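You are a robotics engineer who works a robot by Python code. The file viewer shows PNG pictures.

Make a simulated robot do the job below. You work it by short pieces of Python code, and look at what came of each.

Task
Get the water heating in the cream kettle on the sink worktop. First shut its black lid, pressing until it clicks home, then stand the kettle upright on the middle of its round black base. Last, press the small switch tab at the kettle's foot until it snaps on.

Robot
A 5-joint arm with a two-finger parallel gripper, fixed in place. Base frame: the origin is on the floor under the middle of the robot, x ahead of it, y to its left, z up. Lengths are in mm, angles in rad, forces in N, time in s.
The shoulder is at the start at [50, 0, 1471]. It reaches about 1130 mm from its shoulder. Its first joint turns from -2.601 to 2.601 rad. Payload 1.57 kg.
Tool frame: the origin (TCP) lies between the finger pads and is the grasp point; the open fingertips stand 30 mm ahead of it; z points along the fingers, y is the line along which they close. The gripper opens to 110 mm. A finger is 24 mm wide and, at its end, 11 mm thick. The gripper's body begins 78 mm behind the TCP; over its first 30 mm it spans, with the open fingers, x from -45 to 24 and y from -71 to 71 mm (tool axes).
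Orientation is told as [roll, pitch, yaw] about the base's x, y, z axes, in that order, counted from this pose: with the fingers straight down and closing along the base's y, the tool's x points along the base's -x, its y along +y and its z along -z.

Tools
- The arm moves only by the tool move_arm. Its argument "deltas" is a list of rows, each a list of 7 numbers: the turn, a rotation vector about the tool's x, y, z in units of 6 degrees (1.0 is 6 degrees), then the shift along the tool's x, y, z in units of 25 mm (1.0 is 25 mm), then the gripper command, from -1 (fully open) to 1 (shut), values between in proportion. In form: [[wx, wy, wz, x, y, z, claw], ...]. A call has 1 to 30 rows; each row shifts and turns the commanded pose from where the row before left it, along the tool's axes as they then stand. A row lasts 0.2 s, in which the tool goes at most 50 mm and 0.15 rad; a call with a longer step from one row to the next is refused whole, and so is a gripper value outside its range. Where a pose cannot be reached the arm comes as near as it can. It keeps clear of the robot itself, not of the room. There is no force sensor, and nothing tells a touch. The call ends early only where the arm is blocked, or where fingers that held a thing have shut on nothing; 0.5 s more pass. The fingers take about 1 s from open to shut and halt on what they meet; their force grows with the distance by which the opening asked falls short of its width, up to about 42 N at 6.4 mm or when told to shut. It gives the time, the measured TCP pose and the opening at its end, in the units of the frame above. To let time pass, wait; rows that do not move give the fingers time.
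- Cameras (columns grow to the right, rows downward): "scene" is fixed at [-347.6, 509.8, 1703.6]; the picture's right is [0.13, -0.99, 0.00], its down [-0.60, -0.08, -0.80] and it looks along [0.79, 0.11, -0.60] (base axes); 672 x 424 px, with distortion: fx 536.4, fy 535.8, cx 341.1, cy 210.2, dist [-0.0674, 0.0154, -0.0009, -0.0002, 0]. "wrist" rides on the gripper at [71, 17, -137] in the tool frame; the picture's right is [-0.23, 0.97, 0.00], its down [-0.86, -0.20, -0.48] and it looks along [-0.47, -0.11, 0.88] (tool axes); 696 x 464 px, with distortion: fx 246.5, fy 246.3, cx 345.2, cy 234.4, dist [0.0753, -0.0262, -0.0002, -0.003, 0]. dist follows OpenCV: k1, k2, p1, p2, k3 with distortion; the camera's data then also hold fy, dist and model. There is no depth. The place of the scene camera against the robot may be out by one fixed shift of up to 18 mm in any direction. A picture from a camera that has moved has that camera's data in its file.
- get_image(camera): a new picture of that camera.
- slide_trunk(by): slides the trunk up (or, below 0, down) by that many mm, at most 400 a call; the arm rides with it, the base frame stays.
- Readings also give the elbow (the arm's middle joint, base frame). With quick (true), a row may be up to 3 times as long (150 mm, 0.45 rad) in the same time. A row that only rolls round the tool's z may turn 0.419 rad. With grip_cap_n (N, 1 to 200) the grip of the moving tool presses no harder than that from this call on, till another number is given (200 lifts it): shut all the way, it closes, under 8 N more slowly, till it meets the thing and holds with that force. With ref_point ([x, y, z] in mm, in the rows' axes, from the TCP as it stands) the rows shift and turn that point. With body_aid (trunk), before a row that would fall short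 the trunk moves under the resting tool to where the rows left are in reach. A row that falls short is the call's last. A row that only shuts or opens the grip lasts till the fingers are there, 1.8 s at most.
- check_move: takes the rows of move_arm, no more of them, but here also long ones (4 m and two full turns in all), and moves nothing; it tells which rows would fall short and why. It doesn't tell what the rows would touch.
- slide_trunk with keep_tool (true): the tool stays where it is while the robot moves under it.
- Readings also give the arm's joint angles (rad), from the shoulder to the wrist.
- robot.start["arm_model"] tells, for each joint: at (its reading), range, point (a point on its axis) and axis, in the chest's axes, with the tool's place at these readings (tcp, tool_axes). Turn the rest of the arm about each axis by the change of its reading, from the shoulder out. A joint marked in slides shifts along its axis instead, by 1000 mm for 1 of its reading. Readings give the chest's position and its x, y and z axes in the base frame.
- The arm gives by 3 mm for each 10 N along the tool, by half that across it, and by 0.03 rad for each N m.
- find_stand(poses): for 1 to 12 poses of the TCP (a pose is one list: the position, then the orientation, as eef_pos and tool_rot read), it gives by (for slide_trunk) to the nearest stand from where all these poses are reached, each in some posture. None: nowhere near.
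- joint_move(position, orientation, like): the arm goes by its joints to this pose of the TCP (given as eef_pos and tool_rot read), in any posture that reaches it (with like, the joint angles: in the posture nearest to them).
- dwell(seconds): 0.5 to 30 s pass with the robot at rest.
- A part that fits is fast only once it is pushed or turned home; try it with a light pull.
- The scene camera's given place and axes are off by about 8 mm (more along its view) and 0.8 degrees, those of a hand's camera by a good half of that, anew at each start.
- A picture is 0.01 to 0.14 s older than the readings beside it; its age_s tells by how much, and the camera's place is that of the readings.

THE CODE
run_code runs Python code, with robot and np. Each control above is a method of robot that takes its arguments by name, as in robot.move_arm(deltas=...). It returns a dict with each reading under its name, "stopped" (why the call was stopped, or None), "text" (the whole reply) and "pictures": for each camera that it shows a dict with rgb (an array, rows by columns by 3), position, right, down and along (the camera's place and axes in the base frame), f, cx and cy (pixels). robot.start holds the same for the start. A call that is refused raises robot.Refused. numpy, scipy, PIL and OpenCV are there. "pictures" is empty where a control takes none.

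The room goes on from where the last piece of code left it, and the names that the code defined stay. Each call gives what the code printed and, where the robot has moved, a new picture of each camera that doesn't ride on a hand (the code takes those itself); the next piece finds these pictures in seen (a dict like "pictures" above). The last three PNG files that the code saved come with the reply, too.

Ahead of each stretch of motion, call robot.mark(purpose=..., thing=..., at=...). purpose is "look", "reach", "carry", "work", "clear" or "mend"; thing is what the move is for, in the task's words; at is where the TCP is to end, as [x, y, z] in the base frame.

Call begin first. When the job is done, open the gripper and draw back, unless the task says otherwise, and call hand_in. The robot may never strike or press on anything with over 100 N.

Request:
begin()

```text
The code runs in /workdir/runs/start0.
t: 0.0
eef_pos: [653.4, 158.3, 1232.6]
tool_rot: [-0.001, -0.001, -0.001]
width: 110.1
joint angles: [-0.257, 0.0, 0.0, 0.103, 0.0, -1.571, 0.257]
elbow: [558.0, 131.8, 1472.1]
trunk travel left (down, up): [-966.0, 4.0]
chest position: [-0.0, 0.8, 1471.3]
chest axes: [[1.0, 0.0, 0.0001], [0.0, 1.0, 0.0], [-0.0001, 0.0, 1.0]]
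at 0 s; pictures: scene
```

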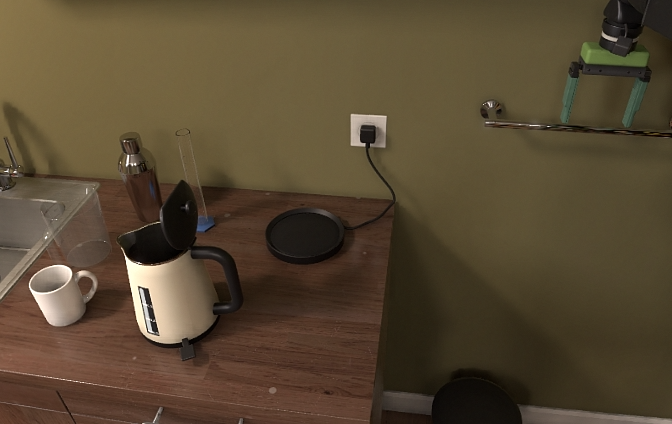

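```python
import cv2, json
from PIL import Image
s=robot.start
for k,v in s.items():
    if k!='pictures': print(k, v)
p=s['pictures']['scene']
print({k:v for k,v in p.items() if k!='rgb'})
w=robot.get_image(camera='wrist')
print(w['text'])
pw=w['pictures']['wrist']
print({k:v for k,v in pw.items() if k!='rgb'})
Image.fromarray(pw['rgb']).save('w0.png')
Image.fromarray(p['rgb']).resize((1344,848),Image.LANCZOS).save('s0.png')
Image.fromarray(p['rgb'][160:380,90:370]).resize((1400,1100),Image.BICUBIC).save('s0z.png')
```

```text
stopped None
text t: 0.0
eef_pos: [653.4, 158.3, 1232.6]
tool_rot: [-0.001, -0.001, -0.001]
width: 110.1
joint angles: [-0.257, 0.0, 0.0, 0.103, 0.0, -1.571, 0.257]
elbow: [558.0, 131.8, 1472.1]
trunk travel left (down, up): [-966.0, 4.0]
chest position: [-0.0, 0.8, 1471.3]
chest axes: [[1.0, 0.0, 0.0001], [0.0, 1.0, 0.0], [-0.0001, 0.0, 1.0]]
t 0.0
eef_pos [653.4, 158.3, 1232.6]
tool_rot [-0.001, -0.001, -0.001]
width 110.1
joint angles [-0.257, 0.0, 0.0, 0.103, 0.0, -1.571, 0.257]
elbow [558.0, 131.8, 1472.1]
trunk travel left (down, up) [-966.0, 4.0]
chest position [-0.0, 0.8, 1471.3]
chest axes [[1.0, 0.0, 0.0001], [0.0, 1.0, 0.0], [-0.0001, 0.0, 1.0]]
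arm_model {'at': [-0.25587, 0.0, 0.0, 0.10367, 0.0, -1.57097, 0.25587], 'range': [[-2.56563, 2.56563], [0.0, 0.0], [0.0, 0.0], [0.0, 0.38397], [-2.86234, 2.86234], [-2.00713, 2.00713], [-3.00197, 3.00197]], 'point': [[50.1, 0.0, -109.9], [50.1, 0.0, 0.1], [437.1, 101.2, 0.1], [556.8, 132.5, 0.1], [556.8, 132.5, 0.1], [653.6, 157.8, 0.1], [653.5, 157.8, -64.9]], 'axis': [[-0.0001, 0.0, -1.0], [0.0, 0.0, 0.0], [0.0, 0.0, 0.0], [0.9675, 0.253, -0.0001], [0.9675, 0.253, -0.0001], [0.253, -0.9675, 0.0], [-0.0002, 0.0, -1.0]], 'slides': [False, False, False, True, False, False, False], 'tcp': [653.5, 157.8, -237.9], 'tool_axes': [[-1.0, 0.0, 0.0002], [0.0, 1.0, 0.0], [-0.0002, 0.0, -1.0]]}
{'position': array([-347.6,  509.8, 1703.6]), 'right': array([ 0.1342, -0.991 ,  0.    ]), 'down': array([-0.5953, -0.0806, -0.7995]), 'along': array([ 0.7922,  0.1073, -0.6007]), 'f': 536.4, 'cx': 341.1, 'cy': 210.2, 'fy': 535.8, 'dist': array([-0.0674,  0.0154, -0.0009, -0.0002,  0.    ]), 'model': 'radial', 'age_s': 0.09}
taken
{'position': array([ 582.2,  174.7, 1370.5]), 'right': array([ 2.266e-01,  9.740e-01, -8.000e-04]), 'down': array([ 0.855 , -0.1985,  0.4792]), 'along': array([ 0.4666, -0.1092, -0.8777]), 'f': 246.5, 'cx': 345.2, 'cy': 234.4, 'fy': 246.3, 'dist': array([ 0.0753, -0.0262, -0.0002, -0.003 ,  0.    ]), 'model': 'radial', 'age_s': 0.102}
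at 0 s; pictures: w0.png, s0.png, s0z.png
```

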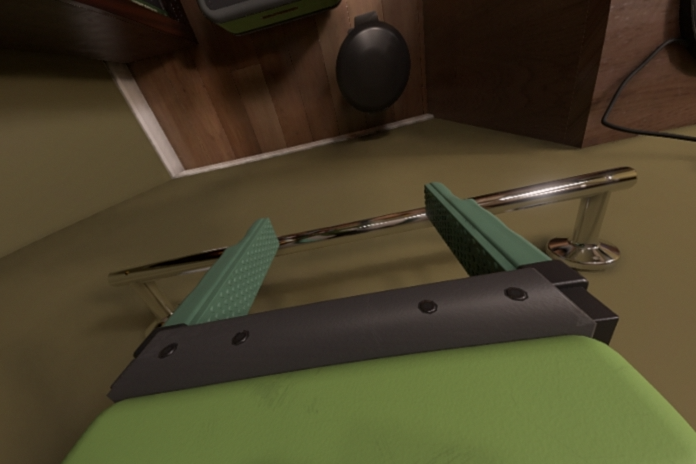

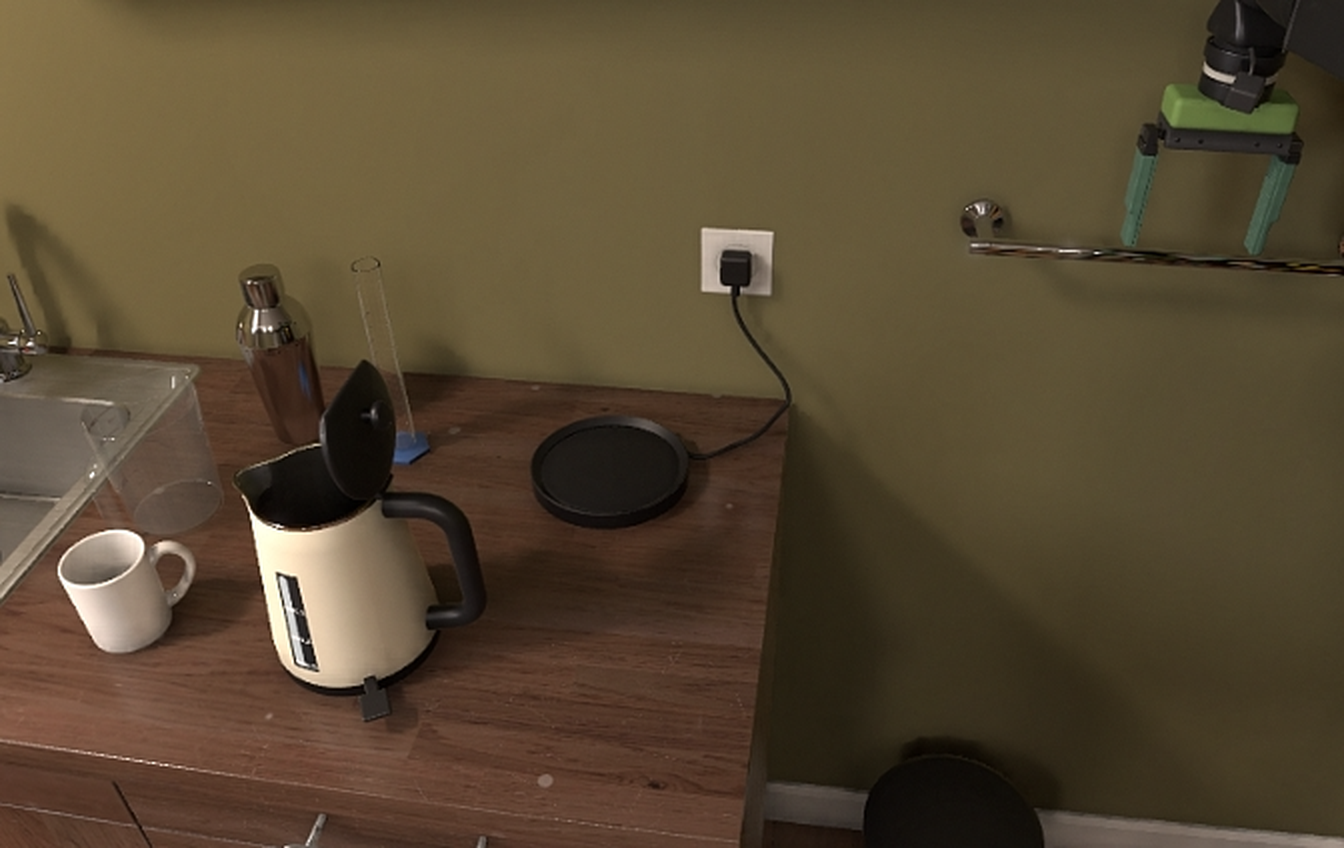

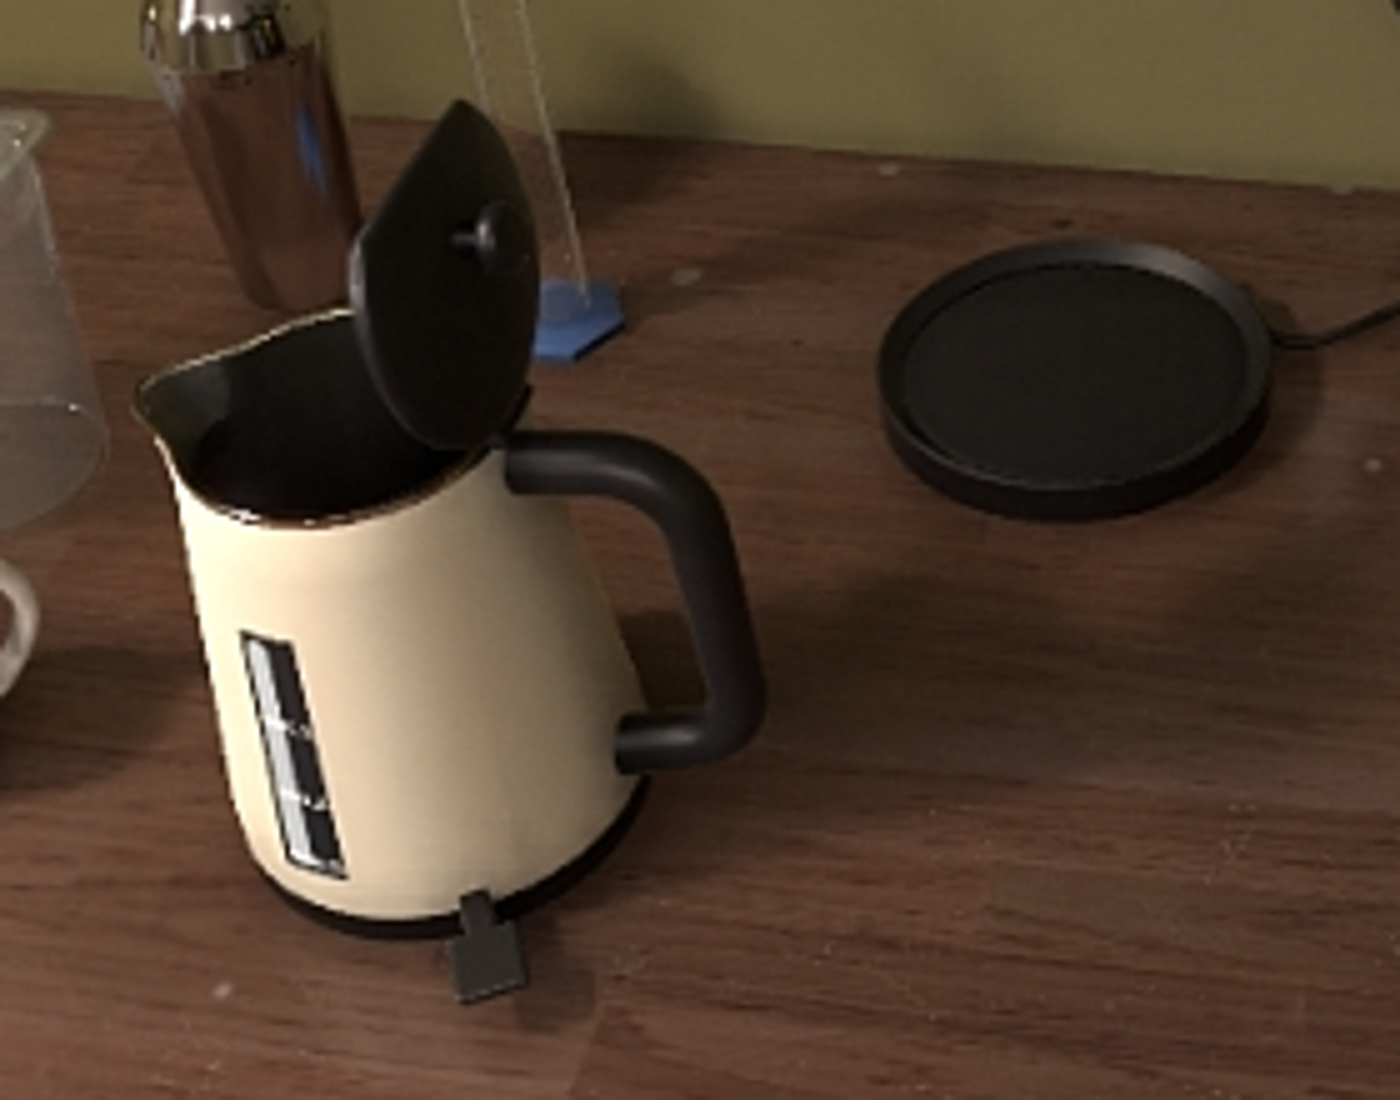

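```python
from scipy.spatial.transform import Rotation as Rot
from scipy.optimize import least_squares
def Kd(p): return np.array([[p['f'],0,p['cx']],[0,p['fy'],p['cy']],[0,0,1.]]), np.array(p['dist'],float)
def Rc(p): return np.array([p['right'],p['down'],p['along']],float)
def ray(p,uv):
    K,d=Kd(p)
    n=cv2.undistortPointsIter(np.array([[uv]],float),K,d,None,None,(cv2.TERM_CRITERIA_COUNT|cv2.TERM_CRITERIA_EPS,100,1e-10))[0,0]
    v=Rc(p).T@np.array([n[0],n[1],1]); return np.array(p['position'],float), v/np.linalg.norm(v)
def atz(p,uv,z):
    o,v=ray(p,uv); return o+v*(z-o[2])/v[2]
def proj(p,X):
    X=np.atleast_2d(np.array(X,float)); K,d=Kd(p)
    Xc=(X-np.array(p['position']))@Rc(p).T
    return cv2.projectPoints(Xc,np.zeros(3),np.zeros(3),K,d)[0][:,0]
def tri(*a):
    A=np.zeros((3,3));b=np.zeros(3);rs=[]
    for p,uv in a:
        o,v=ray(p,uv);M=np.eye(3)-np.outer(v,v);A+=M;b+=M@o;rs.append((o,M))
    X=np.linalg.solve(A,b)
    return X,[round(float(np.linalg.norm(M@(X-o))),1) for o,M in rs]
def crop(p,box,sc,name,gamma=1.0,grid=True,pts=None):
    x0,y0,x1,y1=box
    im=p['rgb'][y0:y1,x0:x1].astype(float)
    im=(255*(im/255)**gamma).astype(np.uint8)
    im=cv2.resize(im,None,fx=sc,fy=sc,interpolation=cv2.INTER_CUBIC)
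    if grid:
        st=10 if sc>=5 else 20
        for x in range((x0//st+1)*st,x1,st):
            X=int((x-x0+.5)*sc); cv2.line(im,(X,0),(X,8),(255,255,0),1); cv2.putText(im,str(x),(X-12,20),0,.4,(255,255,0),1)
        for y in range((y0//st+1)*st,y1,st):
            Y=int((y-y0+.5)*sc); cv2.line(im,(0,Y),(8,Y),(255,255,0),1); cv2.putText(im,str(y),(10,Y+4),0,.4,(255,255,0),1)
    if pts is not None:
        for (u,v) in pts:
            if abs(u)<5000 and abs(v)<5000:
                cv2.circle(im,(int((u-x0+.5)*sc),int((v-y0+.5)*sc)),2,(0,255,255),-1)
    Image.fromarray(im).save(name)
S0=p; W0=pw
crop(S0,(330,100,420,240),8,'a.png',0.6)
crop(W0,(520,0,696,180),6,'b.png',0.6)
crop(S0,(540,0,672,140),8,'c.png',0.6)
for dz in [1,2,3,4,8]:
    print(robot.check_move(deltas=[[0,0,0,0,0,dz,-1]])['text'])
```

```text
would fall short: row 1 (row 1: the arm can't take that pose from this posture; short by 25.0 mm and 0.0 rad; no clear posture reaches the last pose from here; with body_aid the robot looks for a place from which the rows are in reach)
would fall short: row 1 (row 1: the arm can't take that pose from this posture; short by 50.0 mm and 0.0 rad; the last pose is in reach with the trunk moved by -50.0 mm; with body_aid the robot looks for a place from which the rows are in reach)
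would fall short: row 1 (row 1: the arm can't take that pose from this posture; short by 75.0 mm and 0.0 rad; no clear posture reaches the last pose from here; with body_aid the robot looks for a place from which the rows are in reach)
would fall short: row 1 (row 1: the arm can't take that pose from this posture; short by 100.0 mm and 0.0 rad; the last pose is in reach with the trunk moved by -100.0 mm; with body_aid the robot looks for a place from which the rows are in reach)
would fall short: row 1 (row 1: the arm can't take that pose from this posture; short by 200.0 mm and 0.0 rad; the last pose is in reach with the trunk moved by -200.0 mm; with body_aid the robot looks for a place from which the rows are in reach)
at 0 s; pictures: scene, a.png, b.png, c.png
```

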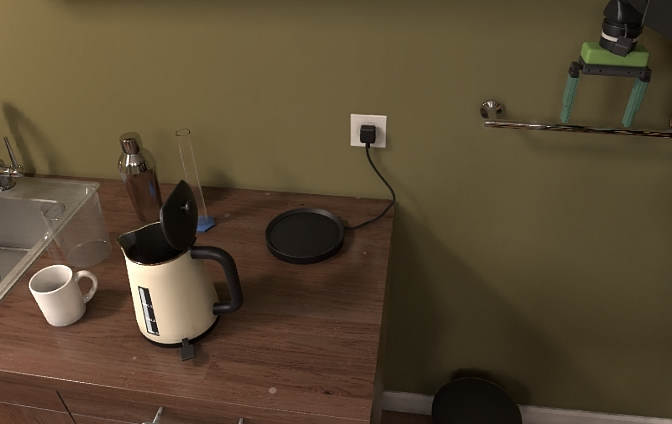

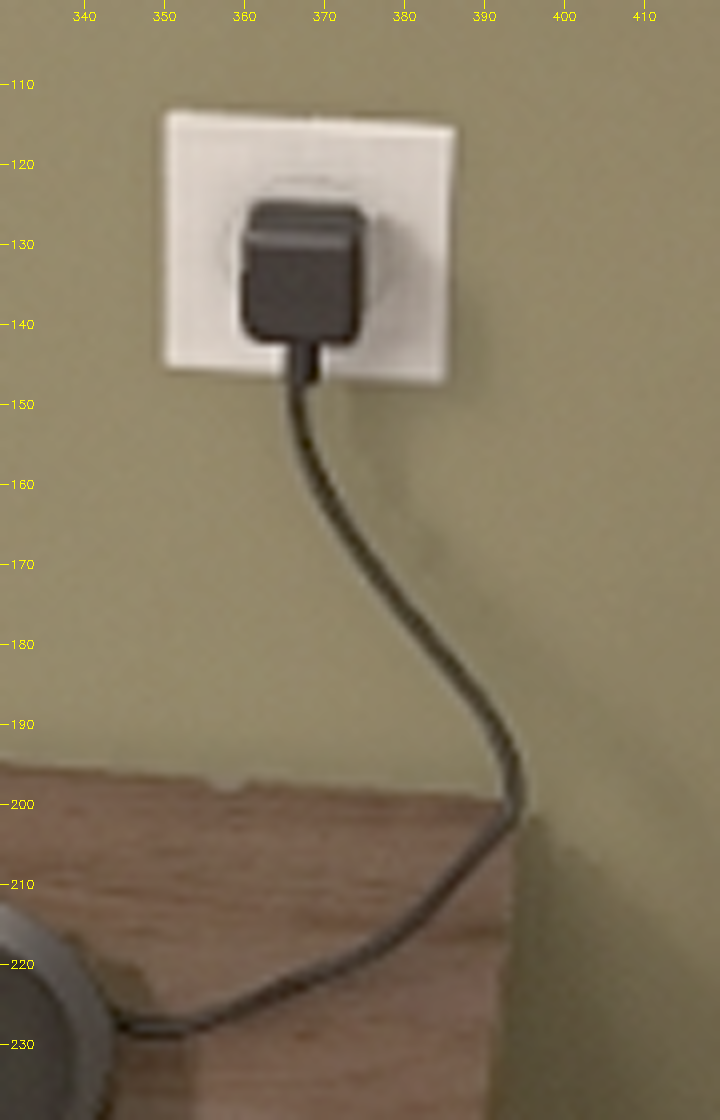

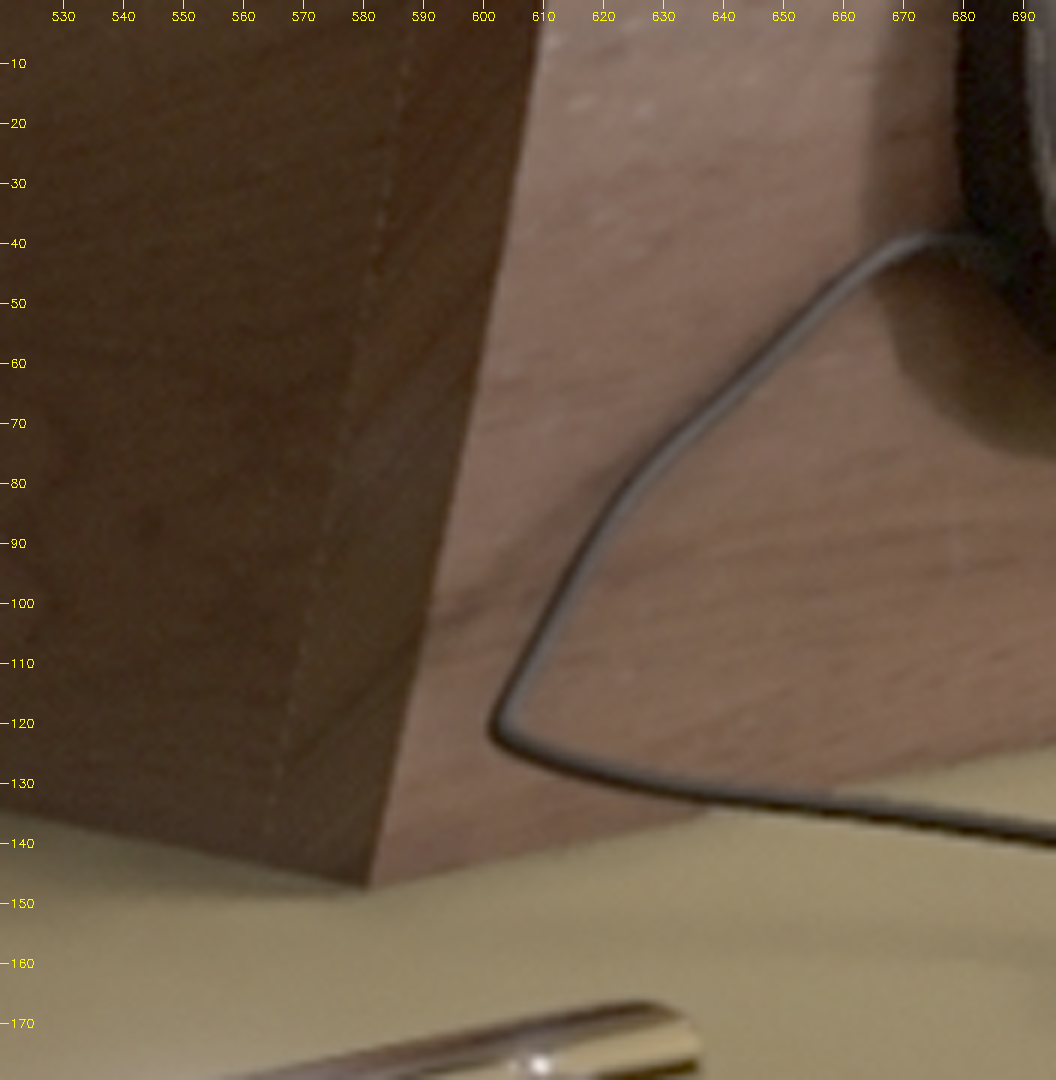

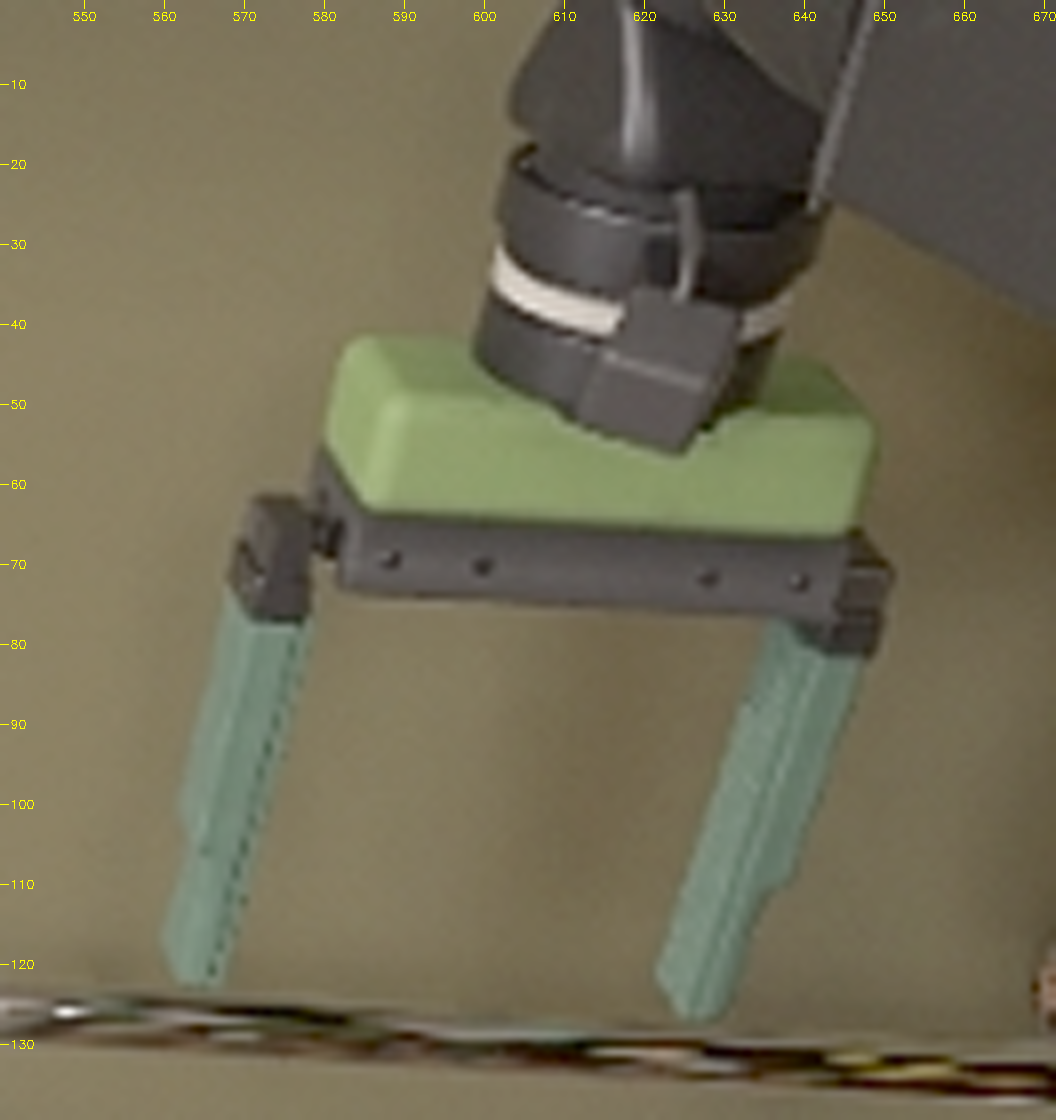

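```python
print(tri((S0,(394.5,199.5)),(W0,(581,147.5))))
print(tri((S0,(485,123.5)),(W0,(635,174))))
print(tri((S0,(491,109)),(W0,(585,253))))
for sy in (1,-1):
  for sx in (-12,12):
    for y in (55,66):
        print(sy,sx,y,proj(S0,[653.4+sx,158.3+sy*y,1202.6]),proj(W0,[653.4+sx,158.3+sy*y,1202.6]))
for z in (850,880,900,920):
    print(z,'corner',atz(S0,(394.5,199.5),z),'back',atz(S0,(100,178),z),'front',atz(S0,(371,423),z),atz(S0,(0,370),z), 'base',atz(S0,(305,238),z),'kettle',atz(S0,(179,316),z))
```

```text
(array([740.20857916, 527.20809328, 931.99884571]), [6.6, 6.6])
(array([ 670.0658308 ,  351.74388461, 1192.72237363]), [6.8, 6.8])
(array([ 730.88616433,  333.30486209, 1195.24714854]), [4.7, 4.7])
1 -12 55 [[555.82792866 127.4830174 ]] [[419.52677762 179.86057214]]
1 -12 66 [[550.21757977 127.09012066]] [[435.98398457 176.10449455]]
1 12 55 [[553.61460593 121.88995262]] [[422.21670473 211.27343311]]
1 12 66 [[548.10359536 121.5077606 ]] [[437.63728816 208.05513268]]
-1 -12 55 [[612.10710108 131.48562891]] [[268.91574144 213.0868759 ]]
-1 -12 66 [[617.74883176 131.89271352]] [[254.65053712 216.12377975]]
-1 12 55 [[608.89966315 125.78697191]] [[280.48284941 240.59679133]]
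-1 12 66 [[614.44206864 126.18366528]] [[267.04169997 243.35305934]]
850 corner [845.74418949 524.66446018 850.        ] back [ 838.46095924 1381.03150608  850.        ] front [171.32163972 527.38487372 850.        ] [ 176.76819146 1248.26265897  850.        ] base [652.26751762 735.55182107 850.        ] kettle [362.83617917 951.57501745 850.        ]
880 corner [803.8037892  524.14204476 880.        ] back [ 796.77653003 1350.41184209  880.        ] front [153.08400009 526.76684863 880.        ] [ 158.33913131 1222.30919158  880.        ] base [617.12690664 727.61771302 880.        ] kettle [337.86770989 936.04871647 880.        ]
900 corner [775.84352234 523.79376781 900.        ] back [ 768.98691055 1329.99873277  900.        ] front [140.92557367 526.35483191 900.        ] [ 146.05309121 1205.00687998  900.        ] base [593.69983266 722.32830765 900.        ] kettle [321.22206371 925.69784914 900.        ]
920 corner [747.88325549 523.44549086 920.        ] back [ 741.19729108 1309.58562344  920.        ] front [128.76714724 525.94281519 920.        ] [ 133.76705111 1187.70456838  920.        ] base [570.27275868 717.03890228 920.        ] kettle [304.57641752 915.34698182 920.        ]
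at 0 s; pictures: none, as the robot has not moved
```

```python
crop(W0,(140,160,660,370),3,'a.png',0.7)
crop(S0,(470,90,560,140),12,'b.png',0.7)
crop(S0,(105,170,255,370),6,'c.png',0.55)
```

```text
at 0 s; pictures: a.png, b.png, c.png
```

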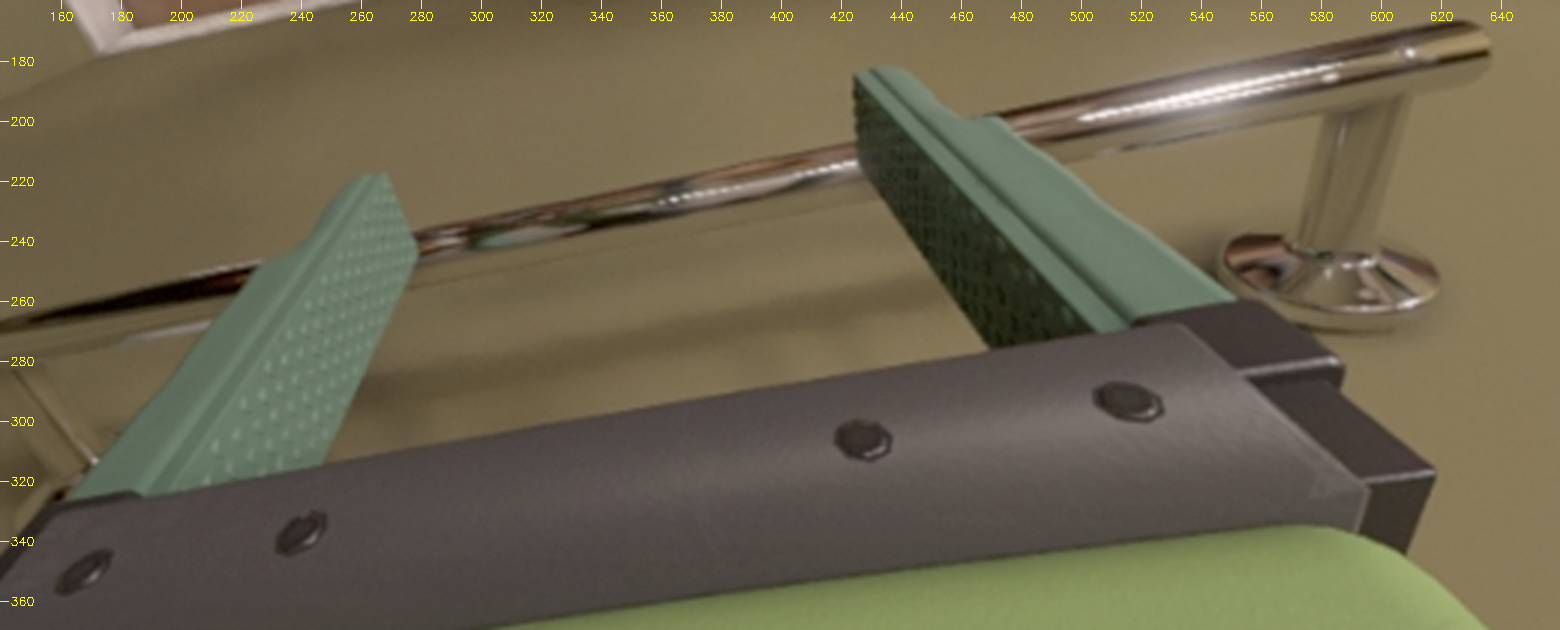

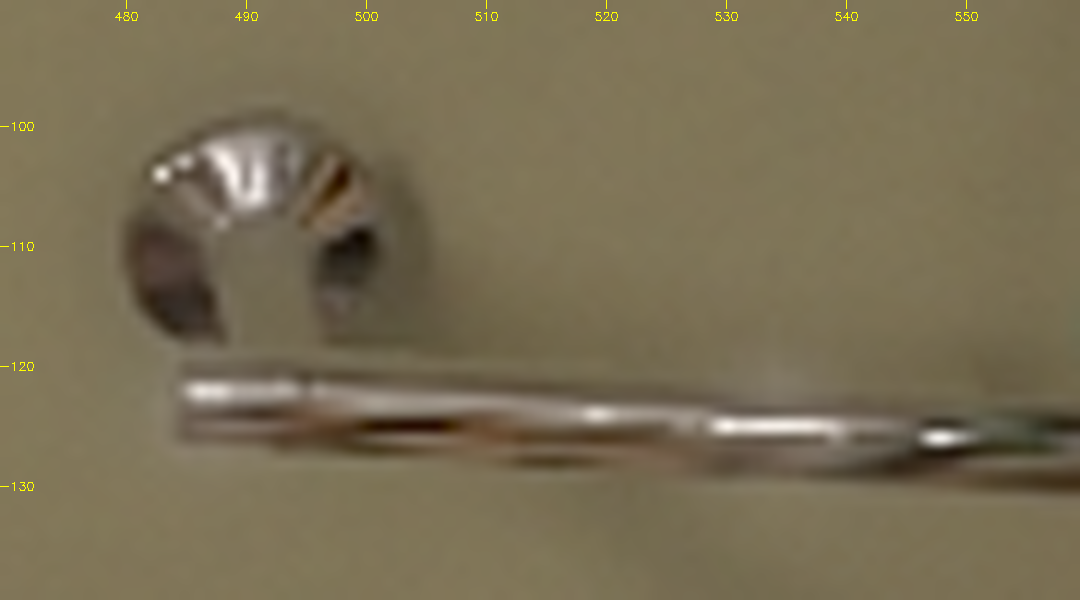

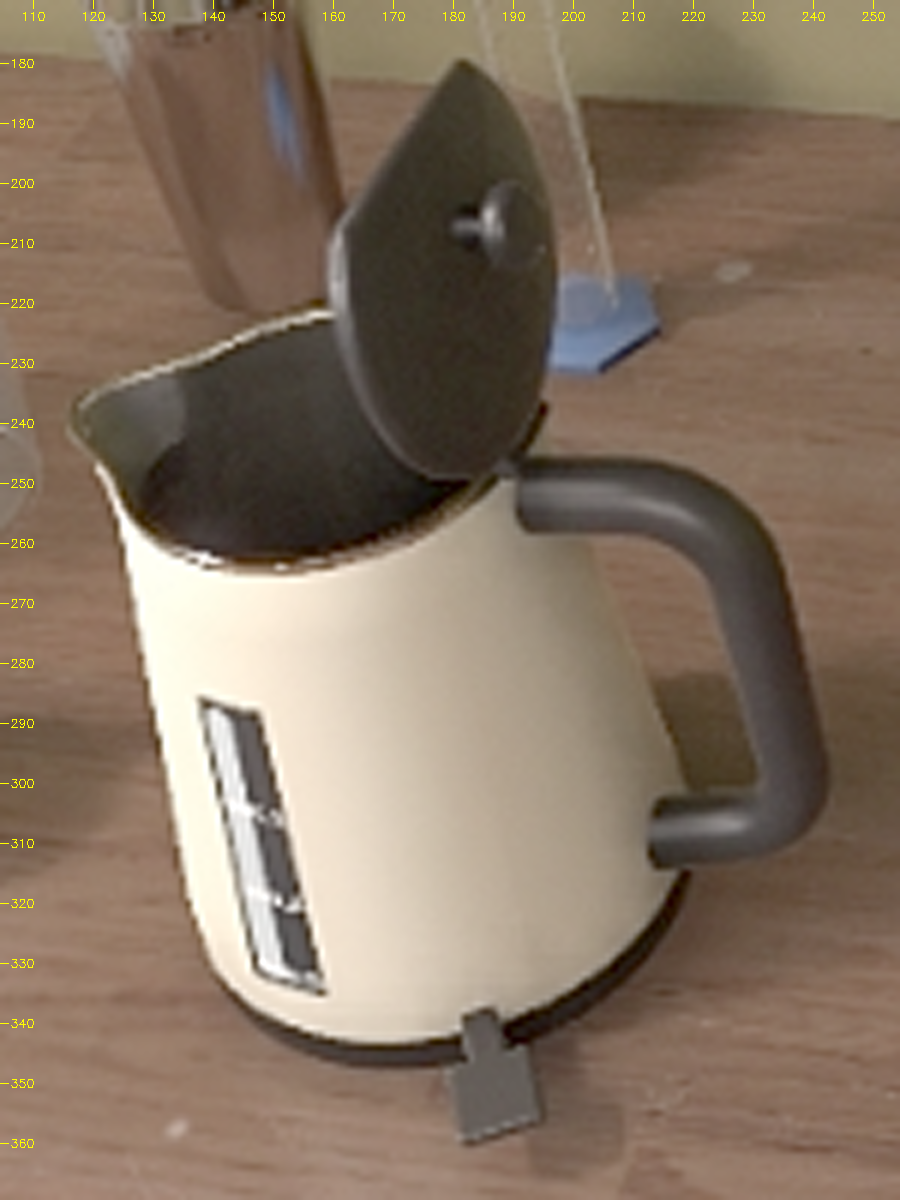

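```python
R0=np.diag([-1.,1,-1])
def toolR(rpy): return Rot.from_euler('xyz',rpy).as_matrix()@R0
def rpyof(R): return Rot.from_matrix(R@R0.T).as_euler('xyz')
def corr(p,c):
    # c: shift (camera axes, mm), rot (camera axes, rad)
    q=dict(p); M=Rc(p).T
    U,_,Vt=np.linalg.svd(M); M=U@Vt
    q['position']=np.array(p['position'])+M@c[:3]
    M2=M@Rot.from_rotvec(c[3:6]).as_matrix()
    q['right'],q['down'],q['along']=M2.T
    return q
T0=(np.array(s['eef_pos']),toolR(s['tool_rot']))
pairs=[((516,293.5),(588.3,69.5)),((427.5,306.5),(600,70.3)),((240,337),(628,71.8)),((168,350),(639.5,72.3)),((634,173),(484.3,123)),((583,254),(490.7,108.7)),((581,147.5),(394.3,199.7)),((433,118),(383,391))]
X0=np.array([tri((W0,a),(S0,b))[0] for a,b in pairs])
def res(x):
    cs,cw,hw=x[:6],x[6:12],x[12]; X=x[13:].reshape(-1,3)
    S=corr(S0,cs);W=corr(W0,cw)
    r=[cs[:3]/10,cs[3:]/.009,cw[:3]/3,cw[3:]/.005,[(hw-11.5)/.7]]
    r.append((proj(W,X)-np.array([a for a,b in pairs])).ravel()/1.)
    r.append((proj(S,X)-np.array([b for a,b in pairs])).ravel()/.7)
    F=lambda *v:T0[0]+T0[1]@np.array(v)
    r.append((proj(W,[F(hw,55,30),F(-hw,55,30),F(hw,-55,30),F(-hw,-55,30)])-np.array([(424.5,184.5),(425.5,214),(268,217),(279,243)])).ravel())
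    r.append((proj(S,[F(hw,55,30),F(hw,-55,30),F(-hw,-55,30)])-np.array([(567.3,123),(624.5,127),(621.5,121)])).ravel()/.7)
    Xt=(X[:4]-T0[0])@T0[1]
    r.append([(Xt[0,1]+Xt[3,1])/.5,(Xt[1,1]+Xt[2,1])/.5]); r.append((Xt[:,0]-24)/1.);r.append((Xt[:,2]-Xt[:,2].mean())/.3)
    return np.concatenate(r)
o=least_squares(res,np.r_[np.zeros(12),11.5,X0.ravel()],x_scale='jac')
np.set_printoptions(precision=3,suppress=True,linewidth=160)
cs,cw=o.x[:6],o.x[6:12]
print(o.cost,cs,cw,o.x[12]);print(o.x[13:].reshape(-1,3))
S=corr(S0,cs)
zc=o.x[13:].reshape(-1,3)[6,2]
print('corner',atz(S,(394.5,199.5),zc),'back',atz(S,(100,178),zc),'front',atz(S,(371,423),zc),atz(S,(0,370),zc))
def circ(p,uvs,z):
    P=np.array([atz(p,uv,z)[:2] for uv in uvs])
    o=least_squares(lambda c:np.linalg.norm(P-c[:2],axis=1)-c[2],np.r_[P.mean(0),60]); return o.x,np.round(o.fun,1)
foot=[(146,339),(155,344),(168,347),(178,346.5),(195,341.5),(205,335.5),(213,327),(219,317)]
print('foot',circ(S,foot,zc))
rim=[(127,256),(135,262),(150,264.5),(165,262),(178,256),(187,249),(158,221),(150,223),(143,226.5)]
for h in (160,170,180,190,200): print(h,circ(S,rim,zc+h))
brim=[(265.5,235),(272,219),(290,209.5),(306,207.5),(325,212),(340,223),(344,232),(336,247),(320,255.5),(303,257.5),(285,254),(272,246)]
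print('base',circ(S,brim,zc+20))
```

```text
8.909678672708313 [-7.336  2.981  5.766  0.    -0.013  0.009] [-1.618 -3.252  4.812 -0.002  0.002 -0.004] 11.198005655978845
[[ 629.834  203.284 1319.334]
 [ 629.788  183.014 1319.363]
 [ 629.485  133.855 1319.384]
 [ 629.525  113.682 1319.344]
 [ 678.854  369.704 1175.813]
 [ 748.201  350.198 1174.917]
 [ 749.628  547.684  910.385]
 [ 755.931  549.158   90.12 ]]
corner [751.87  547.831 910.385] back [ 757.428 1348.344  910.385] front [131.394 547.373 910.385] [ 139.163 1220.524  910.385]
foot (array([312.196, 940.613,  77.72 ]), array([ 0.3, -0.6,  0.1,  0.1,  0.3,  0.3, -0.9,  0.4]))
160 (array([346.574, 961.969,  62.402]), array([-0.6,  0.3,  0.8,  0.4, -0.6, -0.4,  0.7,  0.8, -1.3]))
170 (array([335.538, 954.884,  61.407]), array([-0.6,  0.3,  0.7,  0.4, -0.6, -0.4,  0.7,  0.8, -1.3]))
180 (array([324.502, 947.798,  60.412]), array([-0.6,  0.3,  0.7,  0.4, -0.6, -0.4,  0.7,  0.7, -1.2]))
190 (array([313.466, 940.713,  59.418]), array([-0.6,  0.3,  0.7,  0.4, -0.6, -0.4,  0.7,  0.7, -1.2]))
200 (array([302.43 , 933.627,  58.423]), array([-0.6,  0.2,  0.7,  0.4, -0.6, -0.4,  0.6,  0.7, -1.2]))
base (array([576.661, 742.218,  88.753]), array([-0.6,  2.6,  2.9,  1.4, -4.4, -3.2,  1.1,  2.6,  2.9,  0.6, -2.5, -3.5]))
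at 0 s; pictures: none, as the robot has not moved
```

```python
KC=np.array([312.5,940.6,zc])
for z in (191,195,200):
    P=atz(S,(116.5,240),zc+z)-KC; print('spout',P,np.degrees(np.arctan2(P[1],P[0])),np.hypot(*P[:2]))
def onplane(p,uv,C,ang):
    d=np.array([np.cos(ang),np.sin(ang),0]);n=np.array([-d[1],d[0],0])
    o,v=ray(p,uv);X=o+v*((C-o)@n)/(v@n);return np.round([(X-C)@d,(X-C)[2]],1)
feat={'lidtip':(181.5,179.5),'knob':(192,207),'knobfoot':(181,207),'hinge':(192,243),'htop0':(192,252),'htop1':(210,252),'hcorner':(223,257.5),'hv0':(229,269),'hv1':(236.5,296),'hb1':(229,307),'hb0':(214,308.5),'spout':(116.5,240)}
for a in (85,90,95,100,105):
    print(a,{k:tuple(onplane(S,uv,KC,np.radians(a)).tolist()) for k,uv in feat.items()})
for z in (20,25,30,35):
    for uv in [(184.7,338),(179,347),(193,343.5),(181,360),(195,356)]:
        P=atz(S,uv,zc+z)-KC; print(z,P,np.degrees(np.arctan2(P[1],P[0])).round(1),np.hypot(*P[:2]).round(1))
crop(S0,(255,195,355,275),10,'a.png',0.5)
```

```text
spout [ -6.803  76.232 191.   ] 95.09981643202913 76.53465975054698
spout [-11.173  72.882 195.   ] 98.7156746291916 73.73363182584708
spout [-16.635  68.695 200.   ] 103.61254665734053 70.68078060853541
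85 {'lidtip': (-73.8, 329.9), 'knob': (-81.4, 277.6), 'knobfoot': (-61.2, 274.5), 'hinge': (-65.6, 198.5), 'htop0': (-61.4, 177.2), 'htop1': (-96.5, 183.8), 'hcorner': (-119.2, 175.5), 'hv0': (-126.4, 150.0), 'hv1': (-130.9, 83.9), 'hb1': (-111.0, 50.2), 'hb0': (-78.8, 38.5), 'spout': (87.6, 177.8)}
90 {'lidtip': (-70.0, 325.4), 'knob': (-77.4, 272.1), 'knobfoot': (-58.0, 270.3), 'hinge': (-62.3, 193.3), 'htop0': (-58.2, 172.2), 'htop1': (-91.9, 176.0), 'hcorner': (-113.9, 165.7), 'hv0': (-120.8, 139.1), 'hv1': (-125.2, 71.5), 'hb1': (-106.0, 39.2), 'hb0': (-74.9, 30.6), 'spout': (81.4, 184.8)}
95 {'lidtip': (-67.1, 321.3), 'knob': (-74.2, 267.0), 'knobfoot': (-55.5, 266.5), 'hinge': (-59.6, 188.6), 'htop0': (-55.7, 167.7), 'htop1': (-88.3, 168.8), 'hcorner': (-109.8, 156.6), 'hv0': (-116.6, 129.1), 'hv1': (-120.9, 60.0), 'hb1': (-102.1, 29.1), 'hb0': (-71.8, 23.4), 'spout': (76.6, 190.9)}
100 {'lidtip': (-65.0, 317.5), 'knob': (-71.9, 262.3), 'knobfoot': (-53.6, 263.0), 'hinge': (-57.6, 184.3), 'htop0': (-53.8, 163.5), 'htop1': (-85.7, 162.1), 'hcorner': (-106.8, 148.1), 'hv0': (-113.5, 119.7), 'hv1': (-117.7, 49.3), 'hb1': (-99.2, 19.6), 'hb0': (-69.5, 16.7), 'spout': (72.9, 196.4)}
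105 {'lidtip': (-63.4, 313.9), 'knob': (-70.2, 257.8), 'knobfoot': (-52.3, 259.7), 'hinge': (-56.2, 180.2), 'htop0': (-52.4, 159.5), 'htop1': (-83.8, 155.8), 'hcorner': (-104.7, 140.1), 'hv0': (-111.4, 110.7), 'hv1': (-115.6, 39.0), 'hb1': (-97.1, 10.6), 'hb0': (-67.9, 10.4), 'spout': (70.0, 201.3)}
20 [-68.445 -39.778  20.   ] -149.8 79.2
20 [-89.749 -37.024  20.   ] -157.6 97.1
20 [-78.529 -59.518  20.   ] -142.8 98.5
20 [-116.783  -51.279   20.   ] -156.3 127.5
20 [-104.911  -72.936   20.   ] -145.2 127.8
25 [-72.289 -42.276  25.   ] -149.7 83.7
25 [-93.454 -39.54   25.   ] -157.1 101.5
25 [-82.306 -61.888  25.   ] -143.1 103.0
25 [-120.311  -53.702   25.   ] -155.9 131.8
25 [-108.517  -75.218   25.   ] -145.3 132.0
30 [-76.132 -44.774  30.   ] -149.5 88.3
30 [-97.158 -42.056  30.   ] -156.6 105.9
30 [-86.084 -64.257  30.   ] -143.3 107.4
30 [-123.84   -56.125   30.   ] -155.6 136.0
30 [-112.123  -77.5     30.   ] -145.3 136.3
35 [-79.975 -47.272  35.   ] -149.4 92.9
35 [-100.863  -44.572   35.   ] -156.2 110.3
35 [-89.861 -66.627  35.   ] -143.4 111.9
35 [-127.368  -58.548   35.   ] -155.3 140.2
35 [-115.728  -79.782   35.   ] -145.4 140.6
at 0 s; pictures: a.png
```

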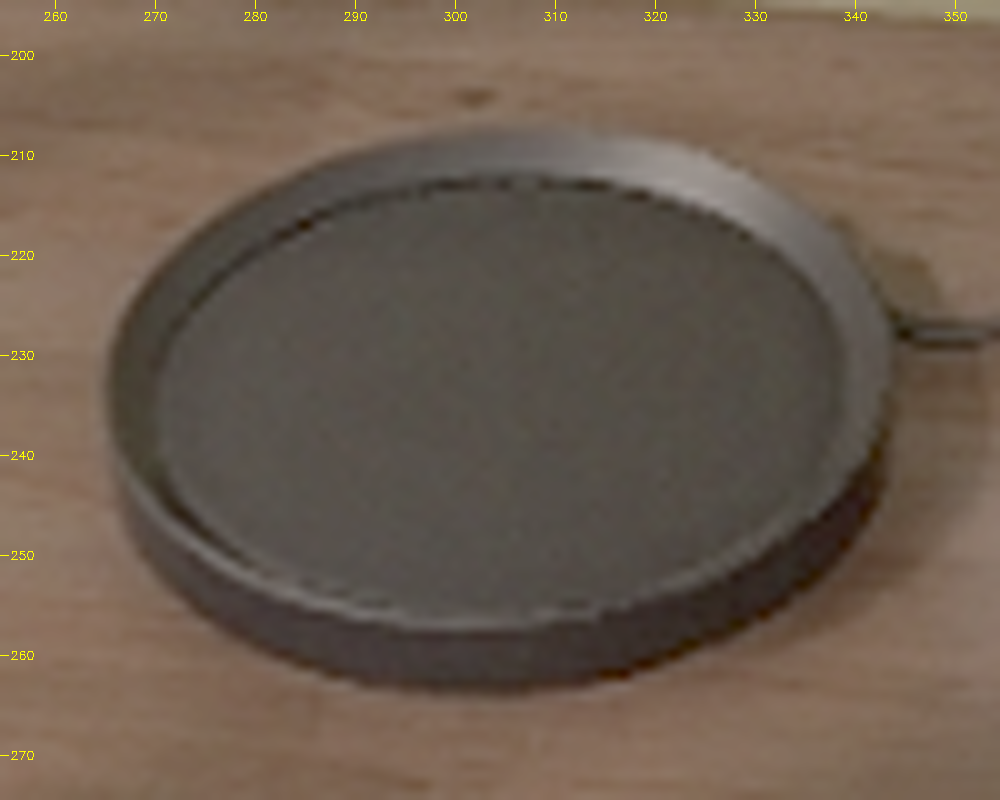

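```python
LW=238.0
def Rat(a,th): return Rot.from_euler('z',np.radians(a)).as_matrix()@Rot.from_euler('y',-np.radians(th)).as_matrix()@R0
last=s
def cur(): return np.array(last['eef_pos'],float),toolR(last['tool_rot'])
def rows_from(poses,start):
    p0,Rp=start;rows=[]
    for p1,R1,g in poses:
        w=Rot.from_matrix(Rp.T@R1).as_rotvec();t=Rp.T@(p1-p0)
        assert np.linalg.norm(w)<=.149 and np.linalg.norm(t)<=49.5,(w,t)
        rows.append([*(np.degrees(w)/6).tolist(),*(t/25).tolist(),float(g)]);p0,Rp=p1,R1
    return rows
def ease(n):
    v=np.minimum(1,np.minimum(np.arange(1,n+1),np.arange(n,0,-1))/3.);return np.cumsum(v)/v.sum()
LOG=[]
def snap(name):
    w=robot.get_image(camera='wrist')['pictures']['wrist'];sc=robot.get_image(camera='scene')['pictures']['scene']
    LOG.append(dict(name=name,w=w,s=sc,T=cur(),r={k:v for k,v in last.items() if k not in('pictures','text')}))
    return w,sc
LOG.append(dict(name='0',w=W0,s=S0,T=T0,r={k:v for k,v in s.items() if k not in('pictures','text')}))
p0,Rp=cur();w0=p0-LW*Rp[:,2];wA=np.array([300,500,w0[2]])
poses=[]
for u in ease(15):
    R=Rat(90*u,47*u);poses.append((w0+(wA-w0)*u+LW*R[:,2],R,min(1,-1+2.6*u)))
rows=rows_from(poses,cur())
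c=robot.check_move(deltas=rows);print(c['text'])
if 'fall short' not in c['text']:
    robot.mark(purpose='reach',thing='black lid of the kettle',at=[322,815,1205])
    last=robot.move_arm(deltas=rows);print(last['text']);print(poses[-1][0],rpyof(poses[-1][1]))
    W1,S1=snap('1')
    crop(W1,(0,0,696,464),2,'a.png',0.75)
```

```text
Traceback (most recent call last):
  File "code7", line 25, in <module>
    rows=rows_from(poses,cur())
  File "code7", line 10, in rows_from
    assert np.linalg.norm(w)<=.149 and np.linalg.norm(t)<=49.5,(w,t)
           ^^^^^^^^^^^^^^^^^^^^^^^^^^^^^^^^^^^^^^^^^^^^^^^^^^^
AssertionError: (array([-0.048, -0.063, -0.111]), array([-11.609,  49.939,  -1.826]))
at 0 s; pictures: none, as the robot has not moved
```

```python
poses=[]
for u in ease(19):
    R=Rat(90*u,47*u);poses.append((w0+(wA-w0)*u+LW*R[:,2],R,min(1,-1+2.6*u)))
rows=rows_from(poses,cur())
c=robot.check_move(deltas=rows);print(c['text'])
if 'would fall short' not in c['text']:
    robot.mark(purpose='reach',thing='black lid of the kettle',at=[322,815,1205])
    last=robot.move_arm(deltas=rows);print(last['text']);print(poses[-1][0],rpyof(poses[-1][1]))
    W1,S1=snap('1')
    crop(W1,(0,0,696,464),2,'a.png',0.75)
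```

```text
every row is in reach
t: 4.3
eef_pos: [299.1, 672.5, 1308.2]
tool_rot: [0.006, -0.819, 1.565]
width: 0.1
joint angles: [-1.108, 0.0, 0.0, 0.038, 0.447, -0.859, -0.627]
elbow: [253.8, 408.5, 1472.4]
joints allow a turn about the tool's z of: [3.665, -2.269]
trunk travel left (down, up): [-966.0, 4.0]
chest position: [-0.2, 0.8, 1471.2]
chest axes: [[1.0, 0.0, 0.0002], [0.0, 1.0, 0.0], [-0.0002, 0.0, 1.0]]
[ 300.     674.062 1308.284] [ 0.    -0.82   1.571]
at 4 s; pictures: scene, a.png
```

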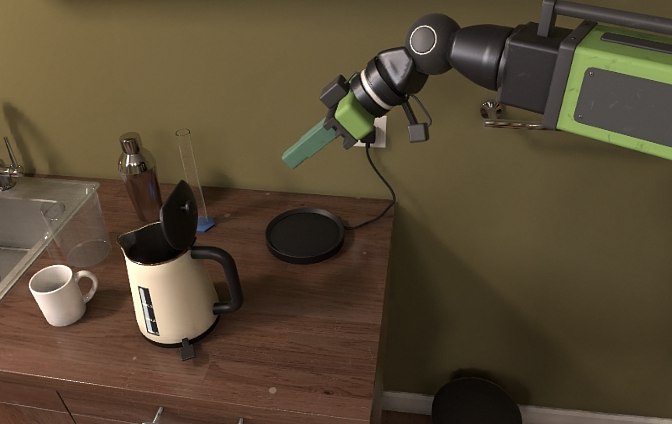

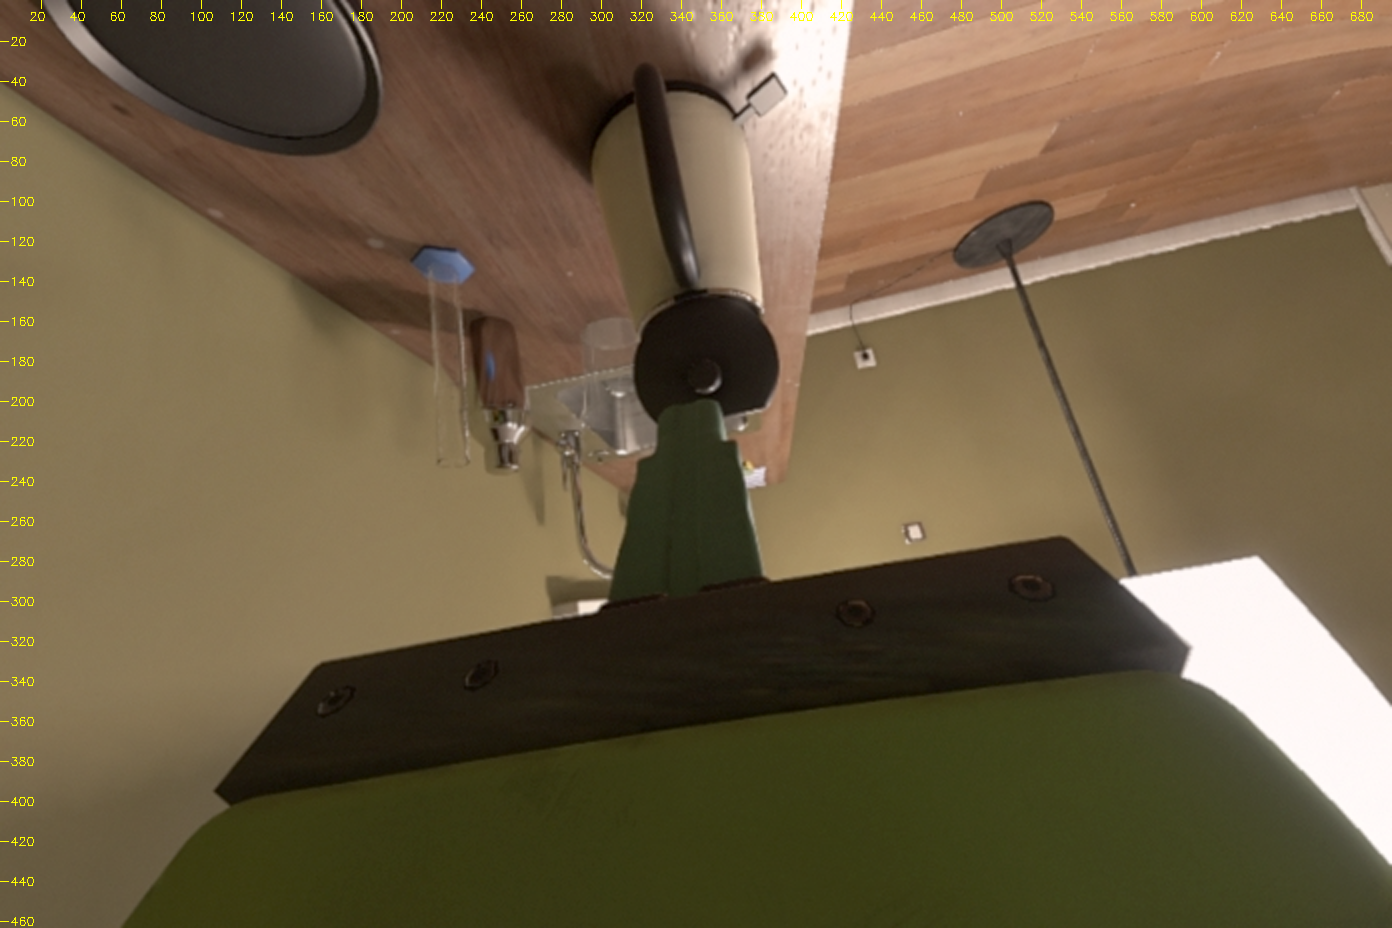

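```python
crop(W1,(280,20,420,215),6,'a.png',0.55)
crop(W1,(20,0,300,190),5,'b.png',0.6)
crop(S1,(270,0,470,180),6,'c.png',0.6)
```

```text
at 4 s; pictures: a.png, b.png, c.png
```

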